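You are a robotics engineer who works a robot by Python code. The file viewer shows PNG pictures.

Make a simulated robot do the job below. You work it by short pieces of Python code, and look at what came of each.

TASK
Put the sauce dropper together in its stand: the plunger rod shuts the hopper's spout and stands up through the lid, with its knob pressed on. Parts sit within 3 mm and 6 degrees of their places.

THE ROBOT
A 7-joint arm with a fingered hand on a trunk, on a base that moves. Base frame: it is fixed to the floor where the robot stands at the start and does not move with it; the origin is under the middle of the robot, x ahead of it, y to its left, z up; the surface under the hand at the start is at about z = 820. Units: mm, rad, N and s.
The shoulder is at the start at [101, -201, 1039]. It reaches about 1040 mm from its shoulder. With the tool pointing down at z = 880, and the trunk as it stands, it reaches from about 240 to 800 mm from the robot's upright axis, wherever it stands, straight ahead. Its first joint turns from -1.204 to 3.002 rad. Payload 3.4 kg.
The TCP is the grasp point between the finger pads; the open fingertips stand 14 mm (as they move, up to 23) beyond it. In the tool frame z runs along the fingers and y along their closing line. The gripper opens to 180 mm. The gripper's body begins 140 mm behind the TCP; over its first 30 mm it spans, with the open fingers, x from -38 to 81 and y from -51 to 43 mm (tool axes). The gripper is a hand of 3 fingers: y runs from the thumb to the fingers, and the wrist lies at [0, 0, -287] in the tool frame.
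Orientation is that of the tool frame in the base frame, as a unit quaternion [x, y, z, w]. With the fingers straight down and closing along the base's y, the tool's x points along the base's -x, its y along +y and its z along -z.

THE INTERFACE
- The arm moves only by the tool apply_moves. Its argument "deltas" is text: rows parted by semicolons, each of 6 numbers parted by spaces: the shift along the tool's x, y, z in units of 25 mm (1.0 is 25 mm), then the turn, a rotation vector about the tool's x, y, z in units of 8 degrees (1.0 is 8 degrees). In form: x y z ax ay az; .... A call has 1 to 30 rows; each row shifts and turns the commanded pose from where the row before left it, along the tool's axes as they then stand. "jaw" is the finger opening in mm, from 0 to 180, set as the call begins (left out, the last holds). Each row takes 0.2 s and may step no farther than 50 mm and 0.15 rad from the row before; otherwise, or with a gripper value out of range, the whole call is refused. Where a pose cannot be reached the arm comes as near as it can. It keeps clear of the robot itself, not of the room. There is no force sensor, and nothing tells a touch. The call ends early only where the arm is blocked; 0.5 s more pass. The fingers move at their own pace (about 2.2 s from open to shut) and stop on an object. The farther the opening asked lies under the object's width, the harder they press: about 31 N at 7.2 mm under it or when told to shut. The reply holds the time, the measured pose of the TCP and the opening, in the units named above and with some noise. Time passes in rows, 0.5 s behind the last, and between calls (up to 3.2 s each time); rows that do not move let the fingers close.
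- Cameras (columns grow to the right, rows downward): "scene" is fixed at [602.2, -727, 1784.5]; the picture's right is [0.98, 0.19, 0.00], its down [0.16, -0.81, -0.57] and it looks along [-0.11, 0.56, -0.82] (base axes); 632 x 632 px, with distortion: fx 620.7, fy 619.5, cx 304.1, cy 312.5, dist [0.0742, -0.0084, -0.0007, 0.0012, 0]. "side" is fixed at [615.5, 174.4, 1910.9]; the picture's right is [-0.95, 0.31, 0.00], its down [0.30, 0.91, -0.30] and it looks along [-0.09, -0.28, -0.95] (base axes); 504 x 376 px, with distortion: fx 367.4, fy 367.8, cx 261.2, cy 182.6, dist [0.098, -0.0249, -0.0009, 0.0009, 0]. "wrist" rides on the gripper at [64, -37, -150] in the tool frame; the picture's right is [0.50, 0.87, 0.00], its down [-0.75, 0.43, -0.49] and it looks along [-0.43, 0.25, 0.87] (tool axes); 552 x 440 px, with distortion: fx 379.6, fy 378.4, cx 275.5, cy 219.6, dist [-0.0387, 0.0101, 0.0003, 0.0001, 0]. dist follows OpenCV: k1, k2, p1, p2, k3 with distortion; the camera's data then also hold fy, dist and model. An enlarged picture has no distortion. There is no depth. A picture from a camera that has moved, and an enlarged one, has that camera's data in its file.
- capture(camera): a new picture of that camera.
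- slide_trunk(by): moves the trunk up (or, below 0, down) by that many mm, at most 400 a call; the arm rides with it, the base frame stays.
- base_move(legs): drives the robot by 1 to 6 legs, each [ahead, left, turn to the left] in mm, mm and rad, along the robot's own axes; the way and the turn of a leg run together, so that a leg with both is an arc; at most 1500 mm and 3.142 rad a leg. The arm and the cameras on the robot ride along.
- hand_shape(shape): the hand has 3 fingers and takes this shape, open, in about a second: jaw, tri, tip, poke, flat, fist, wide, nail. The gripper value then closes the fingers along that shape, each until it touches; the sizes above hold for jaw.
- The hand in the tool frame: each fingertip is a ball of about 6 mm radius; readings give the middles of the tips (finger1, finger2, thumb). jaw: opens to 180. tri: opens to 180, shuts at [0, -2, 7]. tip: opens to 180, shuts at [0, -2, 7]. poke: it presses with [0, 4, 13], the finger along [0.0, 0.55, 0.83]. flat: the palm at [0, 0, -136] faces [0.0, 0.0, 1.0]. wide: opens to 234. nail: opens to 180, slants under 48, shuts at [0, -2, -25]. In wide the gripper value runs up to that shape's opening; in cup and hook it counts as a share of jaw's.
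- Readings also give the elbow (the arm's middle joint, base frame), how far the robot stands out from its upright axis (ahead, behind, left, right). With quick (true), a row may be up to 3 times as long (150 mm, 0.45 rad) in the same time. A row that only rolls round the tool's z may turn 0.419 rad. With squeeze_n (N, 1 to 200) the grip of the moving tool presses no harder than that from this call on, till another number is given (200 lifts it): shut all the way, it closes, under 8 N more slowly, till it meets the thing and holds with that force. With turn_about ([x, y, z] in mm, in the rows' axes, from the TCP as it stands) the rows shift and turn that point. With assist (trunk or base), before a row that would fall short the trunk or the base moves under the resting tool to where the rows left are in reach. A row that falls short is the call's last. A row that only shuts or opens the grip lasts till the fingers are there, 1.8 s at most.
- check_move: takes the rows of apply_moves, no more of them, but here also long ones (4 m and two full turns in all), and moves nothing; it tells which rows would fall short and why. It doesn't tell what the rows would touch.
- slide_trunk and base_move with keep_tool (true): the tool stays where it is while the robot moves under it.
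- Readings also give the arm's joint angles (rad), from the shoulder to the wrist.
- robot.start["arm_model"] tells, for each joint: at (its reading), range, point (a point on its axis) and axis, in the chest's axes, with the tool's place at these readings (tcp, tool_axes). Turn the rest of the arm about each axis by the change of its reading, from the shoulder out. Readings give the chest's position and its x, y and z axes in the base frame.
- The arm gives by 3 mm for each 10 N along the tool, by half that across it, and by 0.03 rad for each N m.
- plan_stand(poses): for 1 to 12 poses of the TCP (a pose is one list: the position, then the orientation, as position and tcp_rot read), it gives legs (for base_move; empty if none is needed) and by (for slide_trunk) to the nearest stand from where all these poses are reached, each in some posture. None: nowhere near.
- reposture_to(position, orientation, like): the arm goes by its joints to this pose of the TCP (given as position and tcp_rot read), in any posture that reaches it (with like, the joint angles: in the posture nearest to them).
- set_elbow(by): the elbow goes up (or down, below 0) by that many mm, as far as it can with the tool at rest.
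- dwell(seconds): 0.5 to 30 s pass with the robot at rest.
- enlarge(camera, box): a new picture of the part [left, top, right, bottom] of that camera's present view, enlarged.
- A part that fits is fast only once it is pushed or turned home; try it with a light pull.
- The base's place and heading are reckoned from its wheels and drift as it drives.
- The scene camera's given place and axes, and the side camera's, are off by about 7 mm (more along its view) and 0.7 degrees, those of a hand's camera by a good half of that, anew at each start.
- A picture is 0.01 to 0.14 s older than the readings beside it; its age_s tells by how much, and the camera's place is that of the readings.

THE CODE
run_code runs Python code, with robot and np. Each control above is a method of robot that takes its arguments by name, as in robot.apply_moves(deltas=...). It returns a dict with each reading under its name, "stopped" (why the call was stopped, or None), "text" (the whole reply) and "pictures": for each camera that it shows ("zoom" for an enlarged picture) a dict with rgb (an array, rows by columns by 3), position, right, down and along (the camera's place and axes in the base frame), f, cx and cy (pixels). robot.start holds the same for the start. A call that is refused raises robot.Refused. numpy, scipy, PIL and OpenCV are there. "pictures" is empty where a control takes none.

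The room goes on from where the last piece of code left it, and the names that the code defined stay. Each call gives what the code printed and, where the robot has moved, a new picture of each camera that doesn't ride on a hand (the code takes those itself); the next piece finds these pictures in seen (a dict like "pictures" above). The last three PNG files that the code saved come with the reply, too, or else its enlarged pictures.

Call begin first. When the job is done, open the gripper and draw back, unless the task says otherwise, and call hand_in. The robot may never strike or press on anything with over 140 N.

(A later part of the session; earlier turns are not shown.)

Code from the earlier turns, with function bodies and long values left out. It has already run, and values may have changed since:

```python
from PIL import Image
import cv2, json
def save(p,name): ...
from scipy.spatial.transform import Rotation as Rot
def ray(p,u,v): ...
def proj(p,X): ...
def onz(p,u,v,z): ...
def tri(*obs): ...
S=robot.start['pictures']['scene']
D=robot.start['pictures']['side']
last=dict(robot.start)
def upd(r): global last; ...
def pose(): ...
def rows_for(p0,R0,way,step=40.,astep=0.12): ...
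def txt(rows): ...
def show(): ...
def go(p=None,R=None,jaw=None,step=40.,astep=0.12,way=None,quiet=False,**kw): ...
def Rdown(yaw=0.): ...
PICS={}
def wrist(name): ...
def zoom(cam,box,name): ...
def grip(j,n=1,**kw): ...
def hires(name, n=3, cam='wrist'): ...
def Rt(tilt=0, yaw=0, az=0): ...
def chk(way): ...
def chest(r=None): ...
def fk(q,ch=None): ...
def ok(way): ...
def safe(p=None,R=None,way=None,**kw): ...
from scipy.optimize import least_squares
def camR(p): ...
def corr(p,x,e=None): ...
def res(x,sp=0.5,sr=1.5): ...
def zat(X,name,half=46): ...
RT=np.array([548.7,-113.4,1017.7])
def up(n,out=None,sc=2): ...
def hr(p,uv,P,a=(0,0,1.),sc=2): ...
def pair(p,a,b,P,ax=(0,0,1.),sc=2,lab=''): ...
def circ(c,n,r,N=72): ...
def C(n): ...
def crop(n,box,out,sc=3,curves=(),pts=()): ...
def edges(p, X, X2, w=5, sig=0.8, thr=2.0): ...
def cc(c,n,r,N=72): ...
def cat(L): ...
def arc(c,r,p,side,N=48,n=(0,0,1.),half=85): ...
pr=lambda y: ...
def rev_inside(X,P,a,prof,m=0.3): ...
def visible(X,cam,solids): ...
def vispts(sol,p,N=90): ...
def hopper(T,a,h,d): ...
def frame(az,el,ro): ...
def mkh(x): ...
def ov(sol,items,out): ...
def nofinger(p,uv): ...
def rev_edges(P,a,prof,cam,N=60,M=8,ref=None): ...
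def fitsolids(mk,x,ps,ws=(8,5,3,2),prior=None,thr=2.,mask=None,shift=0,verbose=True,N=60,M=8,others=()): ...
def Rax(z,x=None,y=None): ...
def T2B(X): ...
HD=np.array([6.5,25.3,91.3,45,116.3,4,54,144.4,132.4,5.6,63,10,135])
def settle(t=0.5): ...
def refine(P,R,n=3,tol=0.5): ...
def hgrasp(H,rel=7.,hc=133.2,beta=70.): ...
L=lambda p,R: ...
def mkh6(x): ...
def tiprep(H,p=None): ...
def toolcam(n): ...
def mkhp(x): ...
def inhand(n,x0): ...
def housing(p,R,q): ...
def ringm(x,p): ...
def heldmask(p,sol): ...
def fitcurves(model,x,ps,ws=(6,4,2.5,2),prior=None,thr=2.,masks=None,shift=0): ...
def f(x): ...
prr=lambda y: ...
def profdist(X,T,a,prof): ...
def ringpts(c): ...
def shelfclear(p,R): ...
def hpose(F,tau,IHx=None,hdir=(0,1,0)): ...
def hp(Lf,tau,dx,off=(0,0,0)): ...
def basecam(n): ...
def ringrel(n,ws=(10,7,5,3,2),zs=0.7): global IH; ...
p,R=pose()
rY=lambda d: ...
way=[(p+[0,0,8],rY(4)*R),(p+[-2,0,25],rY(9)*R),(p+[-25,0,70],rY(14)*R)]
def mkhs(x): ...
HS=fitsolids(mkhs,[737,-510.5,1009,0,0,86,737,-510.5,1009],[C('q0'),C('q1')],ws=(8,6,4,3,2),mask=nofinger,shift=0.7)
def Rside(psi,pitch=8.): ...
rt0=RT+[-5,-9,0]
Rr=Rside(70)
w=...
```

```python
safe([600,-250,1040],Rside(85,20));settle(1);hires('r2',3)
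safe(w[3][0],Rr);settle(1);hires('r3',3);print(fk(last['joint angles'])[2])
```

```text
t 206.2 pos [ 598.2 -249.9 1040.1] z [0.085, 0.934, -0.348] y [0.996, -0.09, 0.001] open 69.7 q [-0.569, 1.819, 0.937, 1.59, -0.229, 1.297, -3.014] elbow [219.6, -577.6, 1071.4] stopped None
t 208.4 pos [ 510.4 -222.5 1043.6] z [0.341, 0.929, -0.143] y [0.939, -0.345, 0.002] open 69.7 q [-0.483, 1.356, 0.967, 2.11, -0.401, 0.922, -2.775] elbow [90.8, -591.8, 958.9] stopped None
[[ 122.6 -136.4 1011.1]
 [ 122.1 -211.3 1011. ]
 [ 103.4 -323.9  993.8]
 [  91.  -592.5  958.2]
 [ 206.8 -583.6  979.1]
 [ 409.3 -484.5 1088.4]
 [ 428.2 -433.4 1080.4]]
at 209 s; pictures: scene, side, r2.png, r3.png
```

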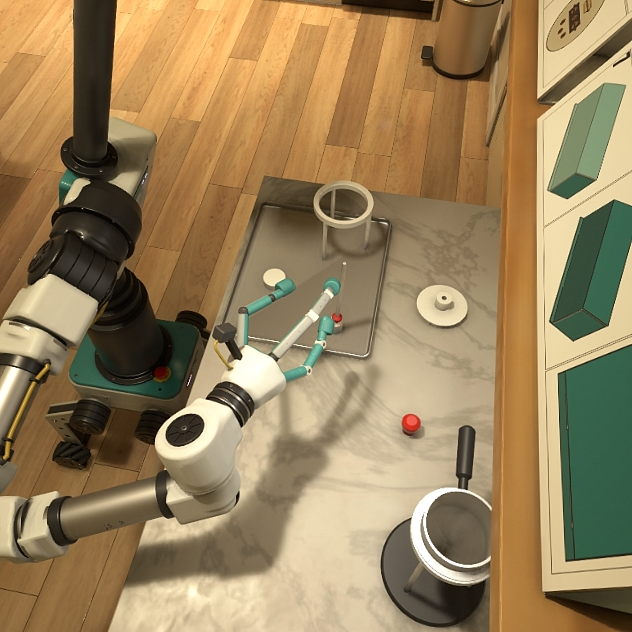

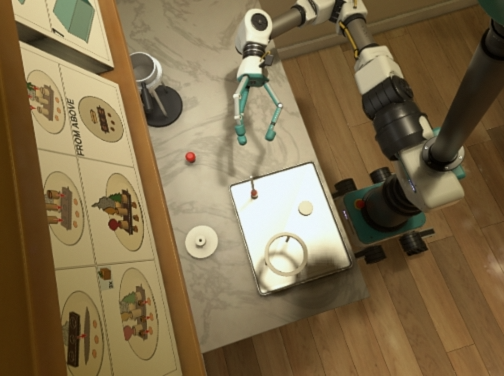

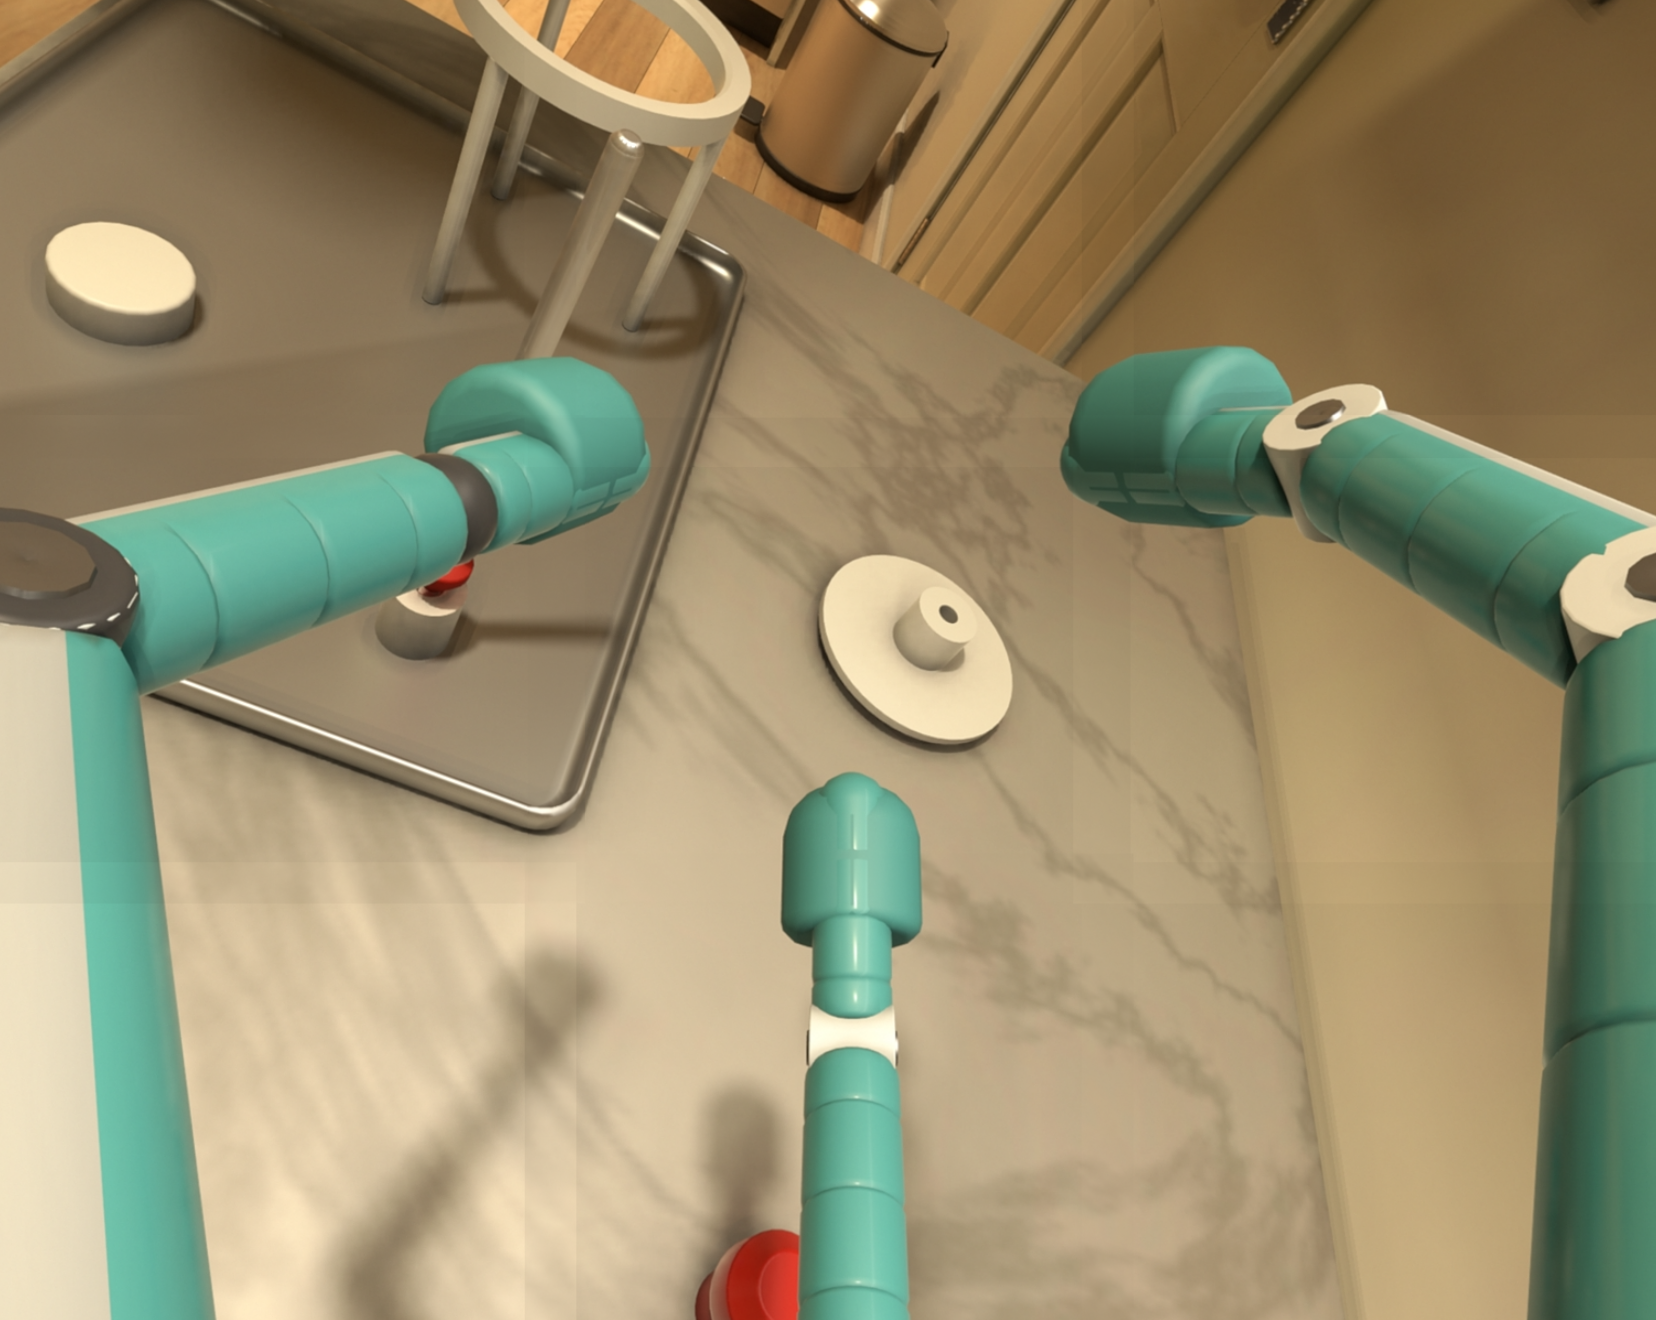

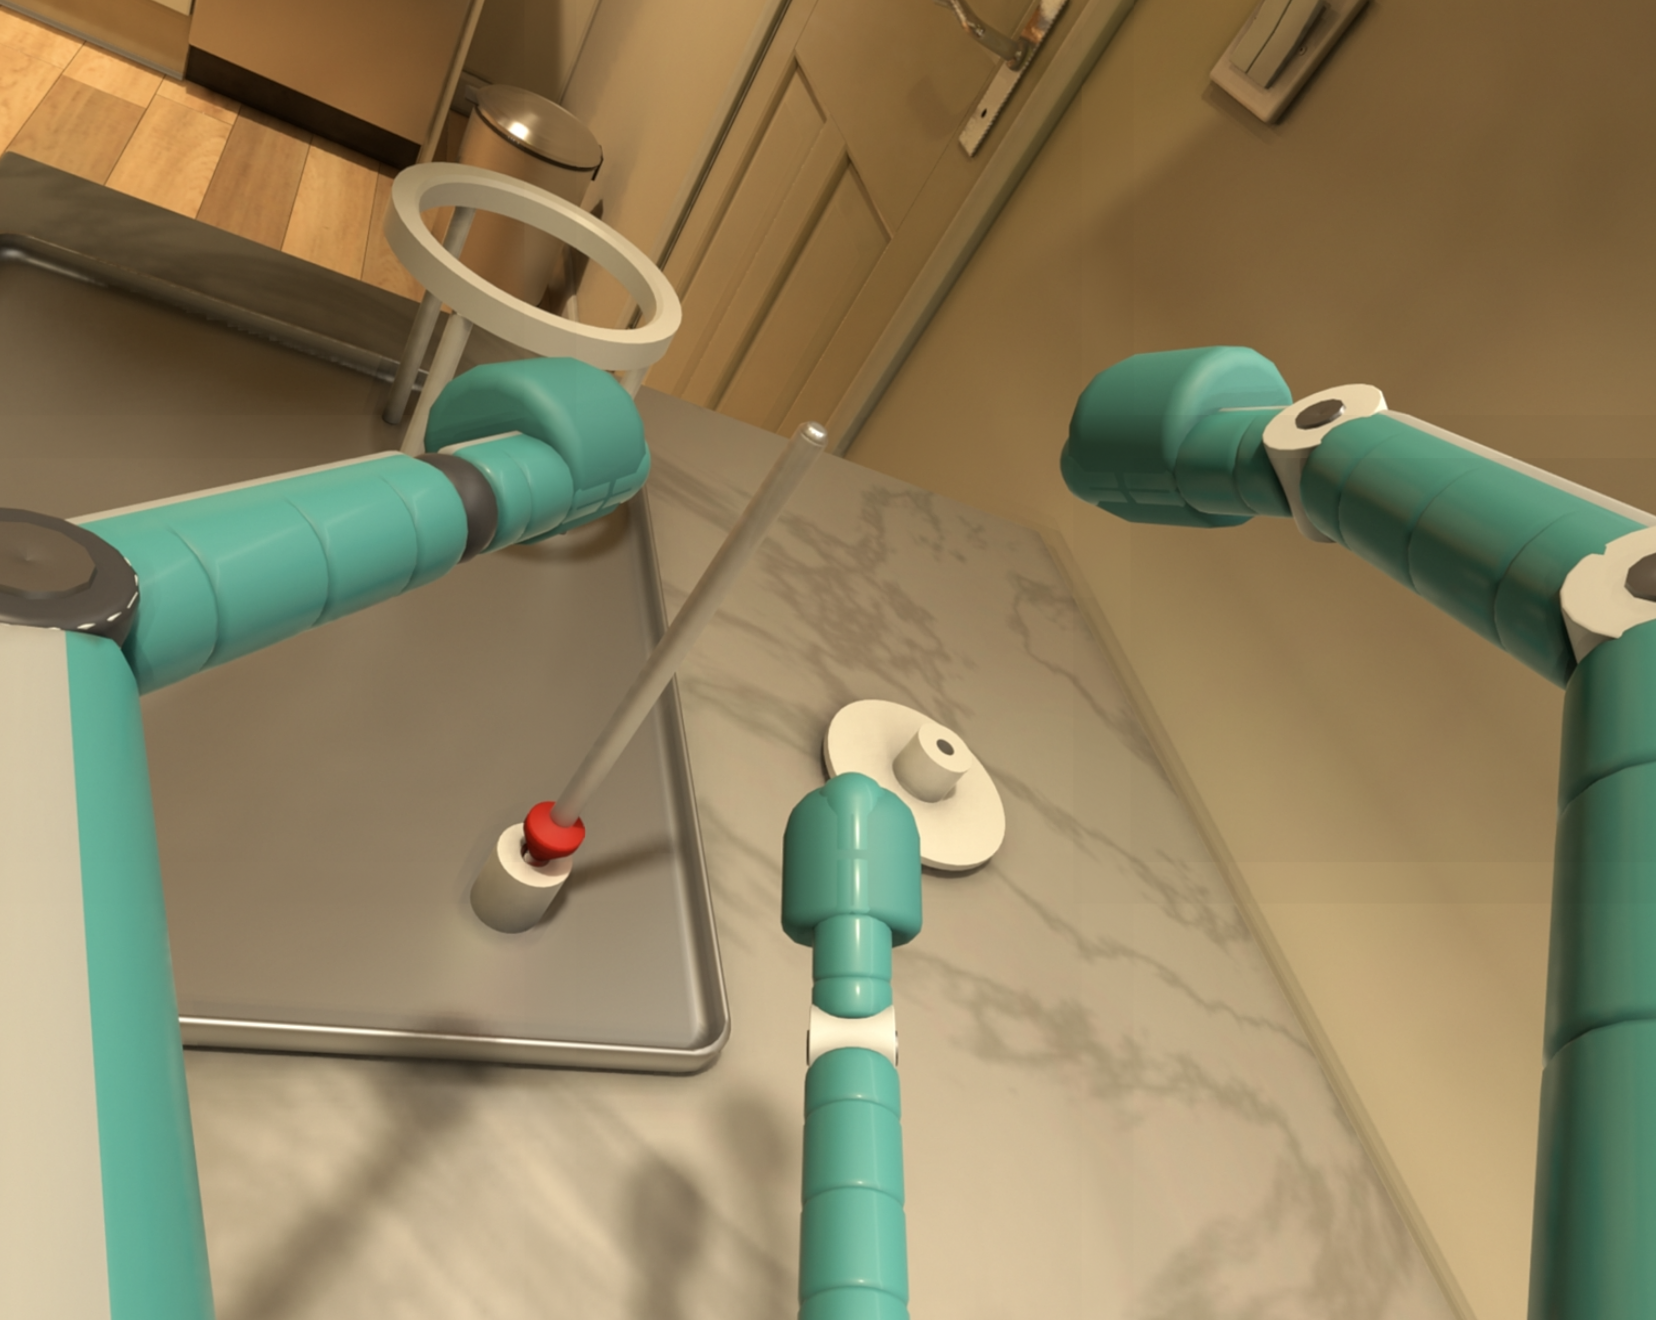

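```python
def rodprof(L=196.): return [(0,2.2),(1.5,3.1),(27,3.1),(27,3.3),(37.4,9.05),(41.8,9.05),(45.8,4),(L-1.6,4),(L,2.4)]
def axv(tx,ty):
    a=np.array([np.tan(np.radians(tx)),np.tan(np.radians(ty)),1]);return a/np.linalg.norm(a)
def mkrod(x):
    # x: top(3), lean x,y (deg), L, holder x,y,z
    a=axv(x[3],x[4]);return [(x[:3]-x[5]*a,a,rodprof(x[5])),(np.array(x[6:9]),np.array([0,0,1.]),[(0,12),(27,12)])]
hb=tri((C('c1'),763,232),(C('c2'),613,372),(C('c5'),1094,624),(C('c6'),1132,681));print(hb)
x0=np.r_[RT,2.3,0,195.5,hb[0][:2],822.8]
RX=fitsolids(mkrod,x0,[C(n) for n in ('c1','c2','c3','c5','c6','s2')],ws=(6,4,3,2),mask=nofinger,shift=1,M=20)
ov(mkrod(RX),[('c1',[700,190,840,420],3),('c3',[360,280,480,460],3),('c5',[980,520,1180,1130],1),('c6',[980,580,1200,1200],1)],'o1')
print(tri((C('r2'),631,143),(C('r3'),816,432)),tri((C('r2'),948,613),(C('r3'),945,746)))
def mkrod2(d):
    x=RX.copy();x[:3]+=d[:3];x[6:9]+=d[:3];return mkrod(x)
dd=fitsolids(mkrod2,[-3,-8,0],[C('r2'),C('r3')],ws=(14,10,6,4,3,2),mask=nofinger,shift=0.7,M=20)
ov(mkrod2(dd),[('r2',[350,100,700,700],1),('r3',[440,400,860,960],1)],'o2')
```

```text
(array([ 543.1, -116. ,  850.4]), [2.073194872945686, 3.090042260401207, 1.6090053659907224, 1.886814843302025])
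fit [549.67, -111.61, 1015.07, 1.84, 0.14, 198.09, 543.39, -112.31, 816.58] shifts [ 2.6 -0.2  2.3  2.4  4.5  6.4  0.1 14.5  1.  15.8 -2.8 -3.3] med 0.28 n 1107
(array([ 543.4, -117.7, 1016.2]), [0.19904575942706104, 0.19904575942715638]) (array([729. , -33.5, 849. ]), [0.1143526424049474, 0.11435264240485701])
fit [-5.21, -2.57, 4.6] shifts [-11.7  11.9  -7.9  17. ] med 0.46 n 371
at 209 s; pictures: o1.png, o2.png
```

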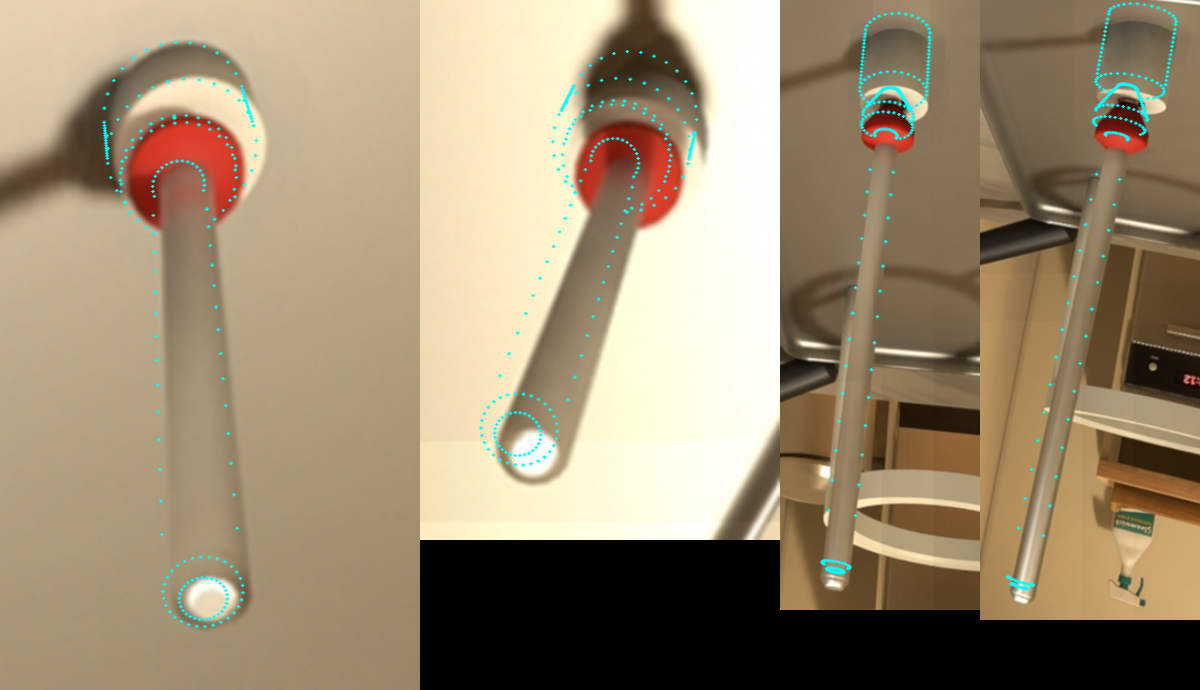

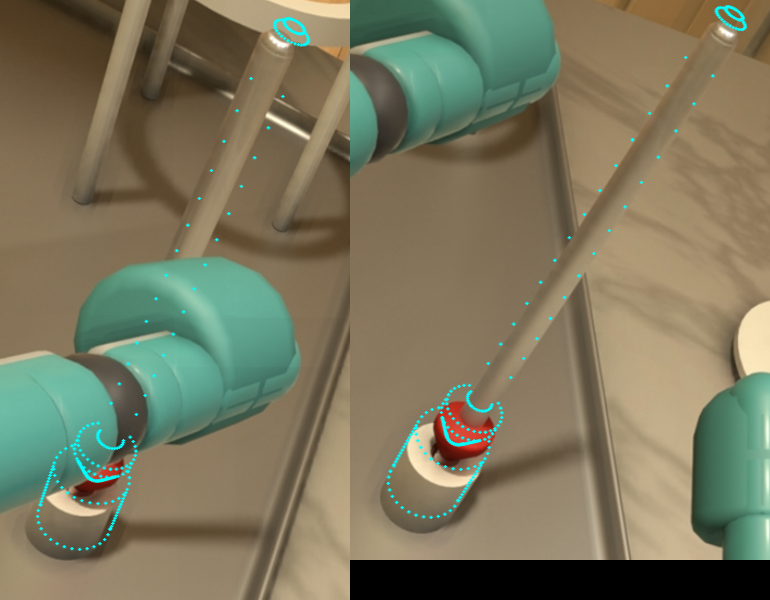

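```python
def rob(r,s): return np.sign(r)*s*np.sqrt(np.log1p((r/s)**2))
def fitsolids(mk,x,ps,ws=(8,5,3,2),prior=None,thr=2.,mask=None,shift=0,verbose=True,N=60,M=8,others=()):
    x=np.array(x,float);n=len(x);y=np.r_[x,np.zeros(2*len(ps))];ref=mk(x)
    def mod(y,p): return cat([rev_edges(*s,p['position'],N=N,M=M,ref=r[2]) for s,r in zip(mk(y[:n]),ref)])
    def sh(y,i): q=dict(ps[i]);q['cx']=q['cx']+y[n+2*i];q['cy']=q['cy']+y[n+2*i+1];return q
    sc=np.repeat([max(shift,1e-3)*p['f']/np.linalg.norm(p['position']-ref[0][0]) for p in ps],2)
    for w in ws:
        E=[]
        for i,p in enumerate(ps):
            X,X2=mod(y,p);e=edges(sh(y,i),X,X2,w=w,thr=thr);g=e[2]&visible(X,p['position'],list(mk(y[:n]))+list(others))
            if mask: g&=mask(p,e[0])
            E.append((e[0],e[1],g))
        def er(z): return np.concatenate([((proj(sh(z,i),mod(z,p)[0])-e[0])*e[1]).sum(1)[e[2]] for i,(p,e) in enumerate(zip(ps,E))])
        def f(z): return np.concatenate([rob(er(z),max(0.5,w/4)),z[n:]/sc*2]+([prior(z[:n])] if prior else []))
        s=least_squares(f,y,max_nfev=30);y=s.x
    r=er(y)
    if verbose: print('fit',np.round(y[:n],2).tolist(),'shifts',y[n:],'med',round(float(np.median(np.abs(r))),2),'n',len(r))
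    return y[:n]
def rodprof(L=196.,r=3.6): return [(0,2.2),(1.5,3.1),(27,3.1),(27,3.3),(37.4,9.05),(41.8,9.05),(45.8,r),(L-1.4,r),(L,r-1.4)]
def mkrod(x):
    a=axv(x[3],x[4]);return [(x[:3]-x[5]*a,a,rodprof(x[5],x[9])),(np.array(x[6:9]),np.array([0,0,1.]),[(0,12),(27,12)])]
x0=np.r_[RT,2.0,0,195.5,542,-114,822.8,3.6]
RX=fitsolids(mkrod,x0,[C(n) for n in ('c1','c2','c3','c5','c6','s2')],ws=(6,4,3,2),mask=nofinger,shift=.7,M=20)
ov(mkrod(RX),[('c1',[700,190,840,420],3),('c3',[360,280,480,460],3),('c5',[980,520,1180,1130],1),('c6',[980,580,1200,1200],1)],'o1')
dd=fitsolids(mkrod2,np.array([543.4,-117.7,1016.2])-RX[:3],[C('r2'),C('r3')],ws=(8,6,4,3,2),mask=nofinger,shift=0.5,M=20)
ov(mkrod2(dd),[('r2',[350,100,700,700],1),('r3',[440,400,860,960],1)],'o2');print(RX[:3]+dd)
```

```text
fit [549.22, -113.06, 1018.24, 1.97, 0.38, 194.82, 542.57, -114.45, 823.29, 3.89] shifts [-0.1  0.2 -1.5 -0.4  2.2  0.2 -0.4  2.6  2.4  0.1  0.5 -0.8] med 0.38 n 1095
fit [-7.07, -8.12, -0.34] shifts [ 2.2  0.6 -2.5  0.4] med 0.39 n 373
[ 542.1 -121.2 1017.9]
at 209 s; pictures: o1.png, o2.png
```

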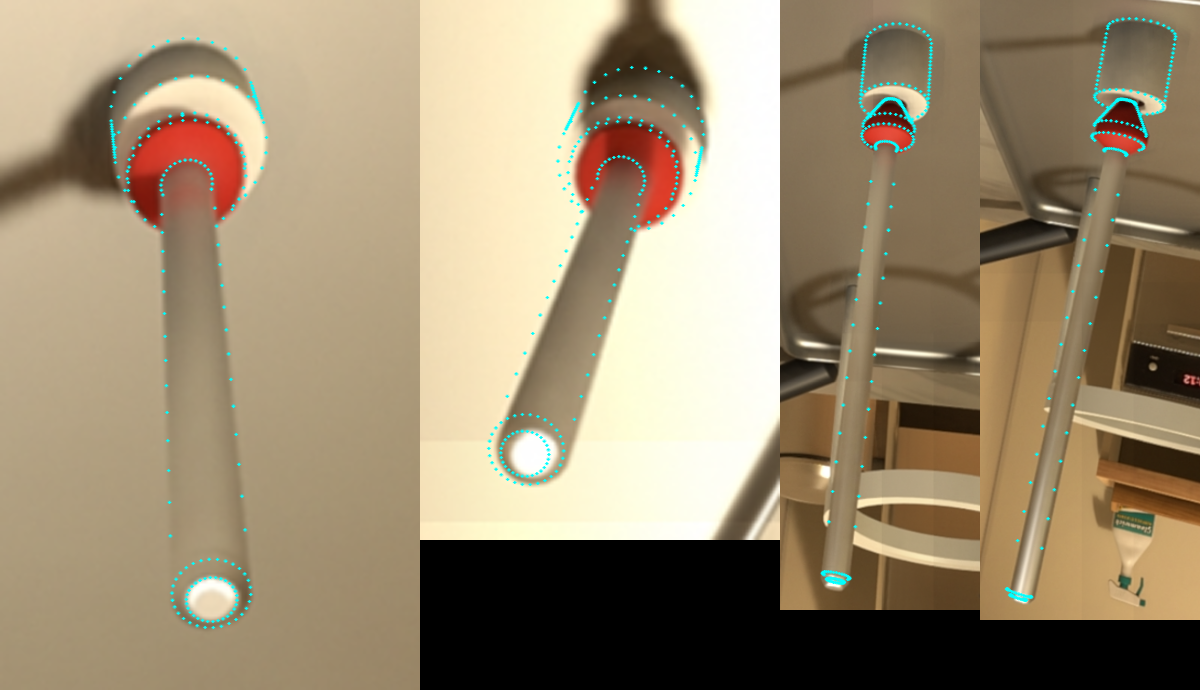

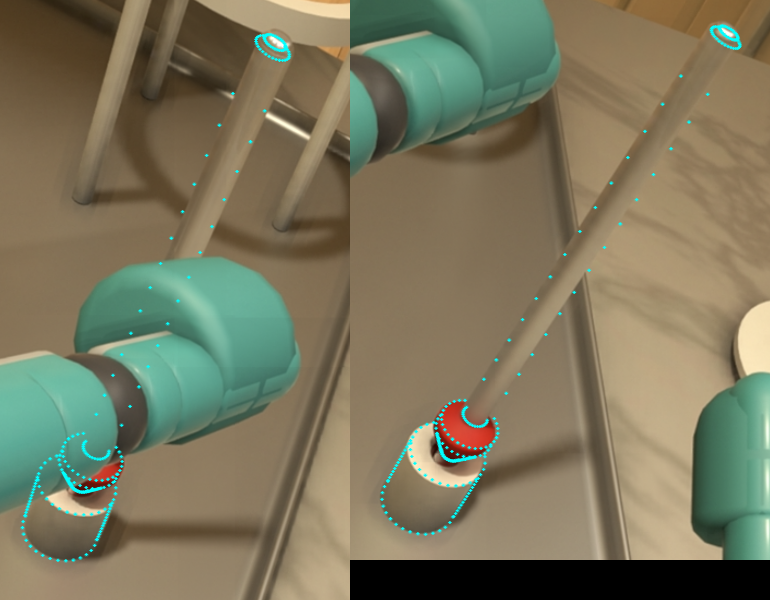

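```python
RTn=np.array([542.4,-120.3,1017.7]);ra=axv(2,.3)
Rr=Rside(62,7)
PR=RTn-15*ra-Rr.apply([0,-2.5,7])
safe(PR-Rr.apply([0,0,45]),Rr,jaw=40,step=20);refine(PR-Rr.apply([0,0,45]),Rr,1)
safe(PR,Rr,step=8);refine(PR,Rr,1);print(last['fingertips'])
hires('r4',2)
d2=fitsolids(mkrod2,dd,[basecam('r4')],ws=(8,6,4,3,2),mask=nofinger,M=20,prior=lambda y:(y-dd)/np.array([3,3,1])*3)
p,R=pose();print('rod top in tool',R.inv().apply(RX[:3]+d2-p))
c=proj(C(S),p+[7,8,0])[0];zoom('scene',[c[0]-52,c[1]-52,c[0]+53,c[1]+53],'z1')
c=proj(C(D),p+[7,8,0])[0];zoom('side',[c[0]-42,c[1]-31,c[0]+42,c[1]+32],'z2');up('z2')
```

```text
t 210.6 pos [ 517.  -168.7 1007.8] z [0.468, 0.876, -0.116] y [0.882, -0.471, -0.001] open 38.1 q [-0.51, 1.333, 0.798, 2.307, -0.508, 0.567, -2.793] elbow [78.8, -588.1, 960.0] stopped None
err [-0.5  0.2 -0.1] ang 0.20
t 213.8 pos [ 541.1 -127.5 1002.9] z [0.464, 0.877, -0.124] y [0.884, -0.468, 0.001] open 38.2 q [-0.22, 1.484, 0.387, 2.323, -0.391, 0.382, -2.93] elbow [120.8, -595.9, 995.9] stopped None
err [ 0.2  0.3 -0.3] ang 0.18
[[22.0, 13.3, 8.6], [-21.3, 13.6, 8.2], [-0.2, -26.2, 7.0]]
fit [-6.66, -10.01, -0.34] shifts [0. 0.] med 0.44 n 228
rod top in tool [15.1 -0.6  2.7]
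at 215 s; pictures: scene, side, r4.png, z1.png, z2.png
```

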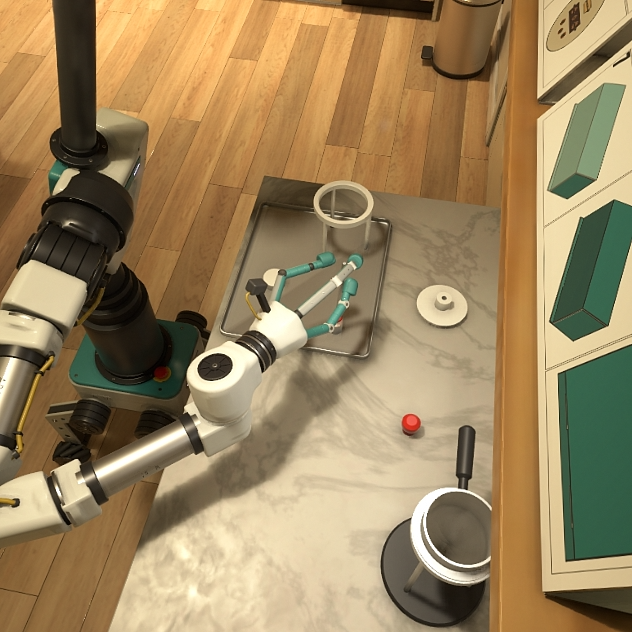

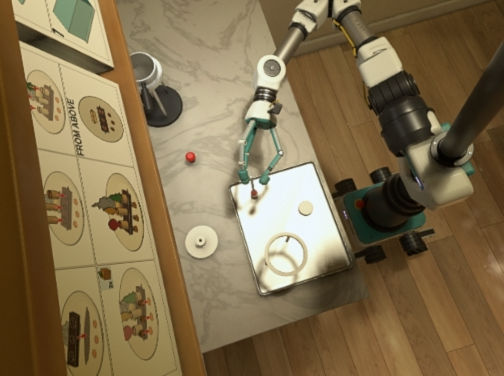

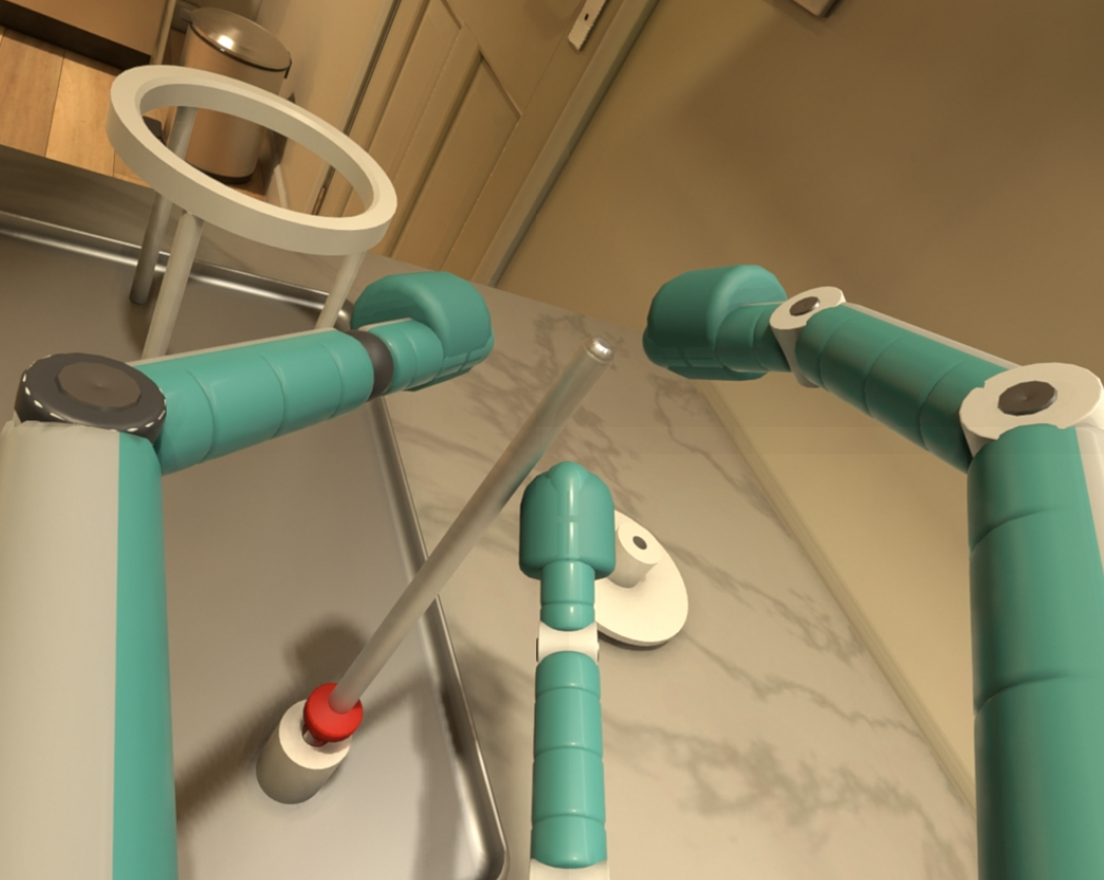

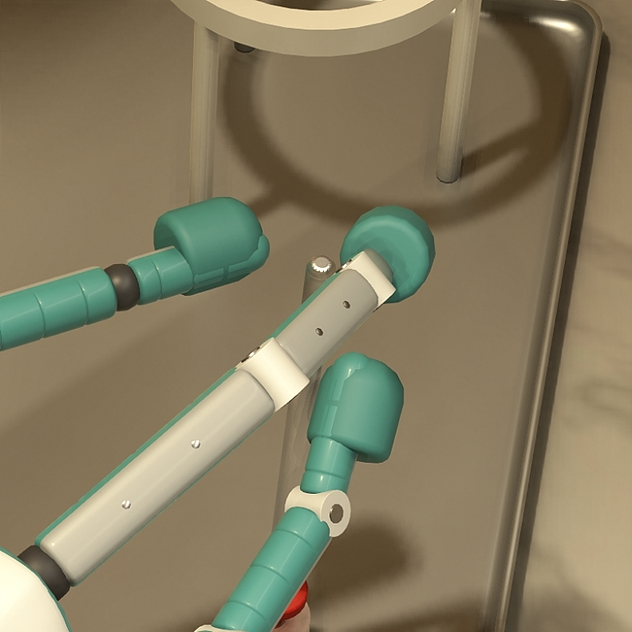

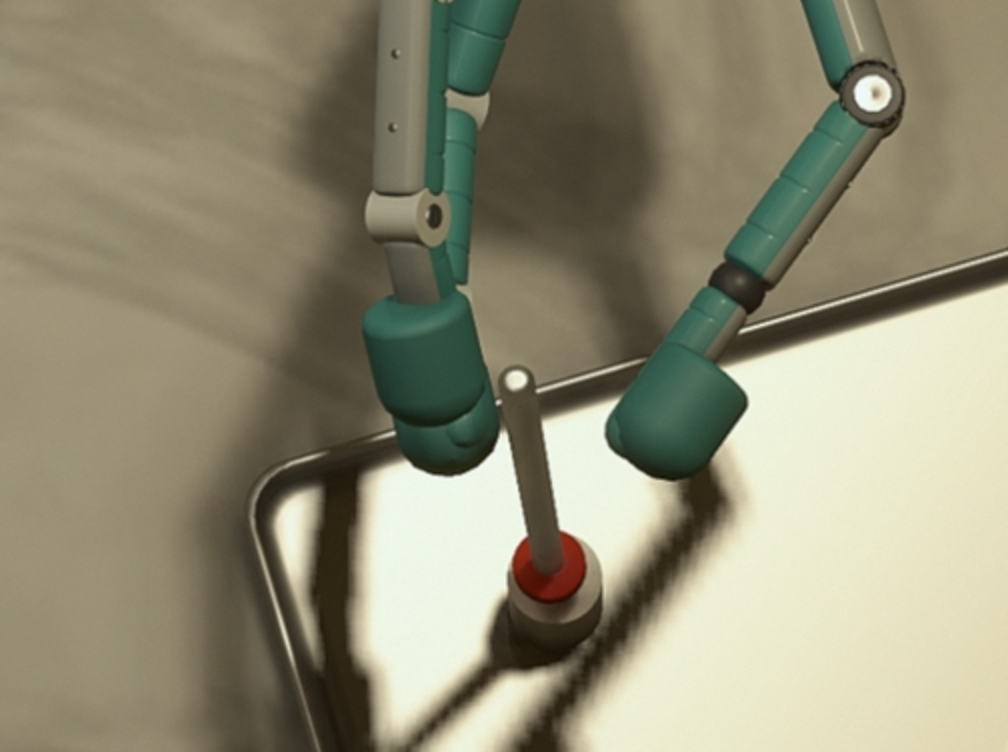

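```python
z1,z2=C('z1'),C('z2')
th=tri((z1,247,245),(z2,632/2,430/2));ro=tri((z1,321,264),(z2,516/2,379/2));f2=tri((z1,354,374),(z2,464/2,421/2))
p,R=pose();print(th,ro,f2)
print('rod top in tool via thumb',np.array(last['fingertips'][2])+R.inv().apply(ro[0]-th[0]),'via finger2',np.array(last['fingertips'][1])+R.inv().apply(ro[0]-f2[0]))
```

```text
(array([ 525.7,  -98. , 1002.5]), [0.36769088358654123, 0.3676908835864417]) (array([ 547.5, -112.4, 1017. ]), [0.38853525615258133, 0.3885352561525693]) (array([ 559.2, -118.7,  979.8]), [0.7738227975261085, 0.7738227975260772])
rod top in tool via thumb [13.9 -0.1  2.7] via finger2 [15.7  0.4  3.7]
at 215 s; pictures: none, as the robot has not moved
```

```python
p,R=pose();go(p+R.apply([0,1.5,-2]),R,step=2);settle()
grip(22,2)
grip(0,6,squeeze_n=6)
grip(0,3)
zoom('wrist',[200,110,380,254],'z1')
p,R=pose();go(p+[0,0,10],R,step=2.5);settle(1);print(last['fingertips'])
hires('r5',2)
c=proj(C(D),p+[7,8,0])[0];zoom('side',[c[0]-42,c[1]-31,c[0]+42,c[1]+32],'z2');up('z2')
```

```text
t 215.8 pos [ 540.8 -129.4 1003.4] z [0.465, 0.876, -0.125] y [0.883, -0.469, 0.002] open 38.2 q [-0.185, 1.475, 0.37, 2.316, -0.419, 0.394, -2.897] elbow [122.1, -594.6, 993.4] stopped None
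22 -> 21.0 [[14.6, 8.1, 7.0], [-14.9, 8.1, 7.3], [-0.4, -17.7, 7.7]] None
0 -> 7.5 [[3.4, 5.1, 6.9], [-5.4, 4.9, 6.7], [-0.6, -10.5, 6.6]] None
0 -> 7.5 [[3.4, 5.1, 6.9], [-5.4, 4.9, 6.7], [-0.6, -10.5, 6.6]] None
t 221.3 pos [ 541.3 -129.1 1014.7] z [0.465, 0.877, -0.124] y [0.883, -0.469, -0.0] open 8.7 q [0.021, 1.445, 0.218, 2.293, -0.529, 0.431, -2.763] elbow [128.6, -592.5, 982.9] stopped None
[[3.9, 4.2, 7.4], [-5.7, 3.3, 6.5], [-0.2, -12.0, 6.4]]
at 222 s; pictures: scene, side, z1.png, r5.png, z2.png
```

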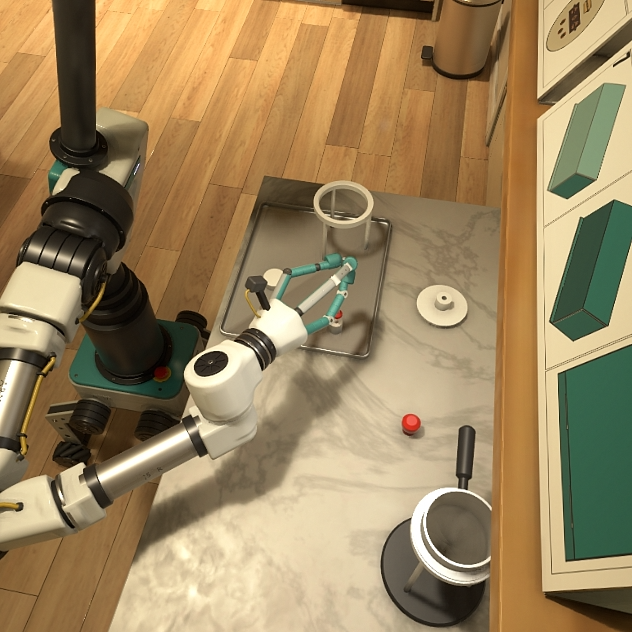

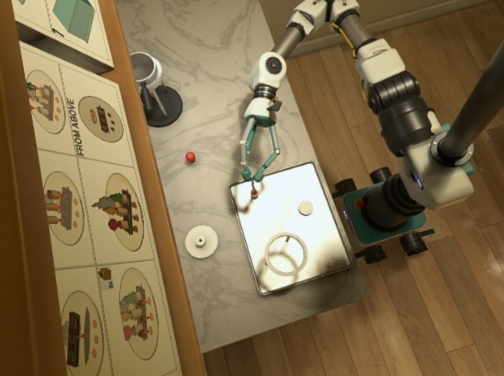

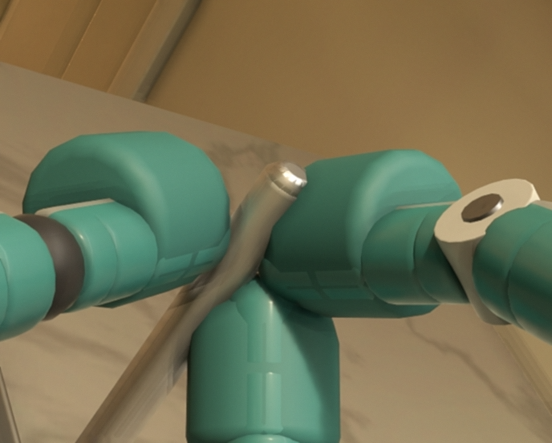

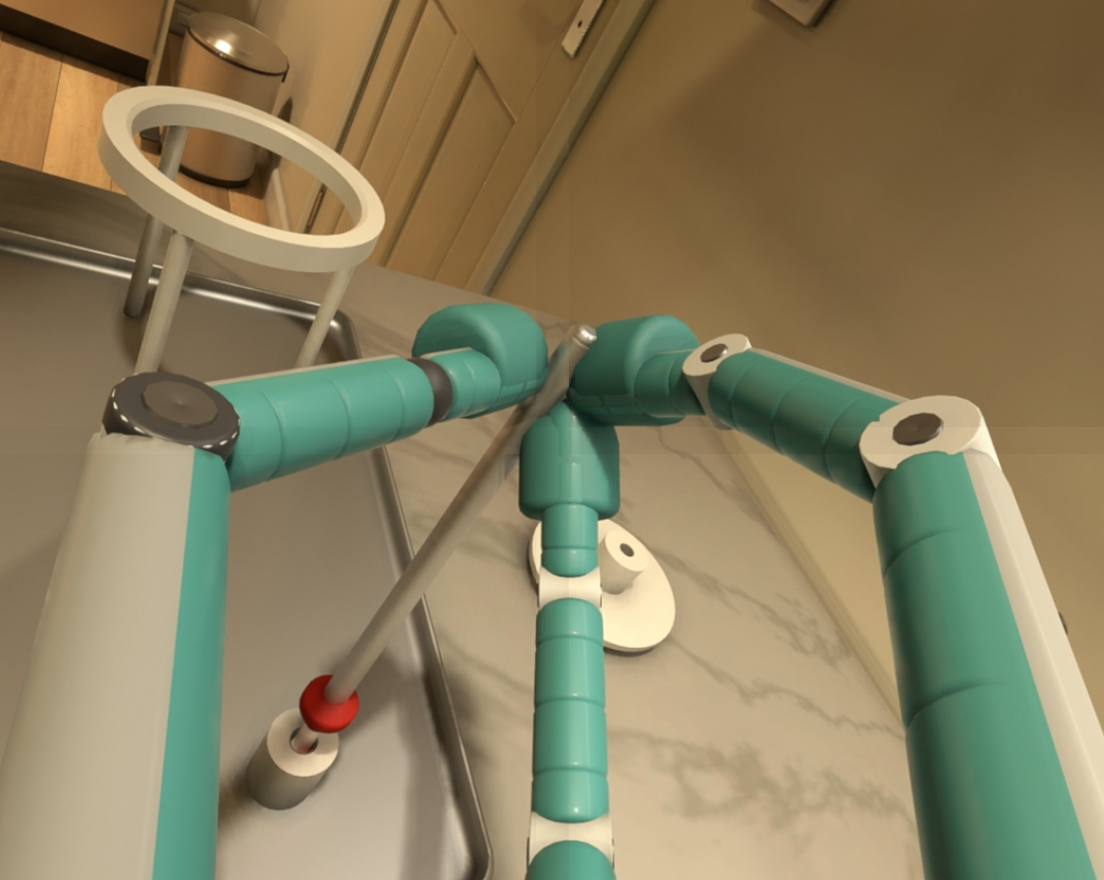

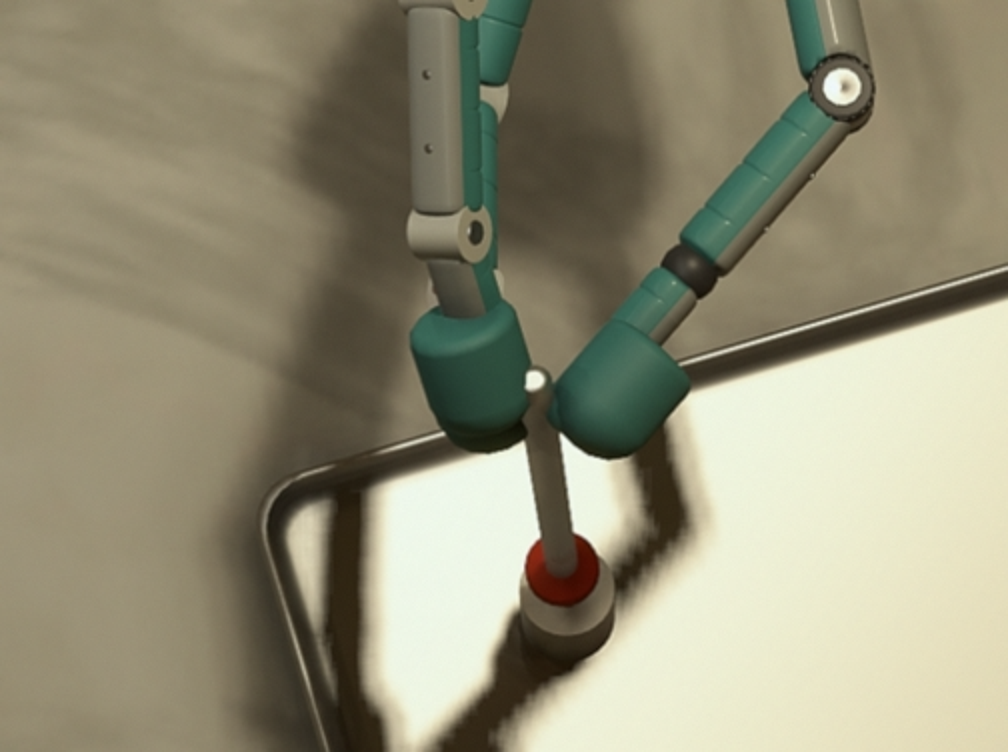

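```python
RL=194.8
def mkrh(x):
    # rod in tool frame: top(3), lean toward tool y and z (deg); axis ~ +x
    a=np.array([1,np.tan(np.radians(x[3])),np.tan(np.radians(x[4]))]);a/=np.linalg.norm(a);return [(x[:3]-RL*a,a,rodprof(RL,3.8))]
def rodhand(n,x0,ws=(8,6,4,3,2)):
    x=fitsolids(mkrh,x0,[toolcam(n)],ws=ws,mask=nofinger,M=30,N=90,prior=lambda y:np.array([(y[2]-(y[0])*np.tan(np.radians(y[4]))-7)/0.3]))
    P,R=PICS[n]['tcp'];s=mkrh(x)[0];a=R.apply(s[1]);print('pin tip',P+R.apply(s[0]),'lean x %.2f y %.2f'%(np.degrees(a[0]),np.degrees(a[1])))
    p=toolcam(n);im=p['rgb'].copy()
    for u in proj(p,vispts([s],p)): cv2.circle(im,(int(u[0]*16),int(u[1]*16)),10,(0,255,255),-1,cv2.LINE_AA,4)
    Image.fromarray(cv2.resize(im[290:860,150:700],None,fx=1.5,fy=1.5)).save(n+'_o.png')
    return x
RI=rodhand('r5',[15,-3.5,5,1,-6])
grip(0,3,squeeze_n=10);settle(12)
hires('r6',2);RI=rodhand('r6',RI);print(last['fingertips'],last['opening'])
```

```text
fit [15.26, -4.18, 5.27, 1.07, -5.84] shifts [-0.  0.] med 0.25 n 293
pin tip [ 535.6 -122.9  834.5] lean x 1.54 y 0.60
0 -> 8.2 [[3.7, 4.6, 5.9], [-6.2, 3.1, 5.8], [-0.2, -12.0, 6.4]] None
fit [15.4, -4.57, 5.33, 1.02, -5.77] shifts [-0.  0.] med 0.24 n 288
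pin tip [ 535.7 -122.8  834.6] lean x 1.45 y 0.64
[[3.2, 3.0, 7.1], [-6.2, 3.1, 5.8], [-0.2, -12.0, 6.4]] 8.2
at 235 s; pictures: scene, side, r5_o.png, r6.png, r6_o.png
```

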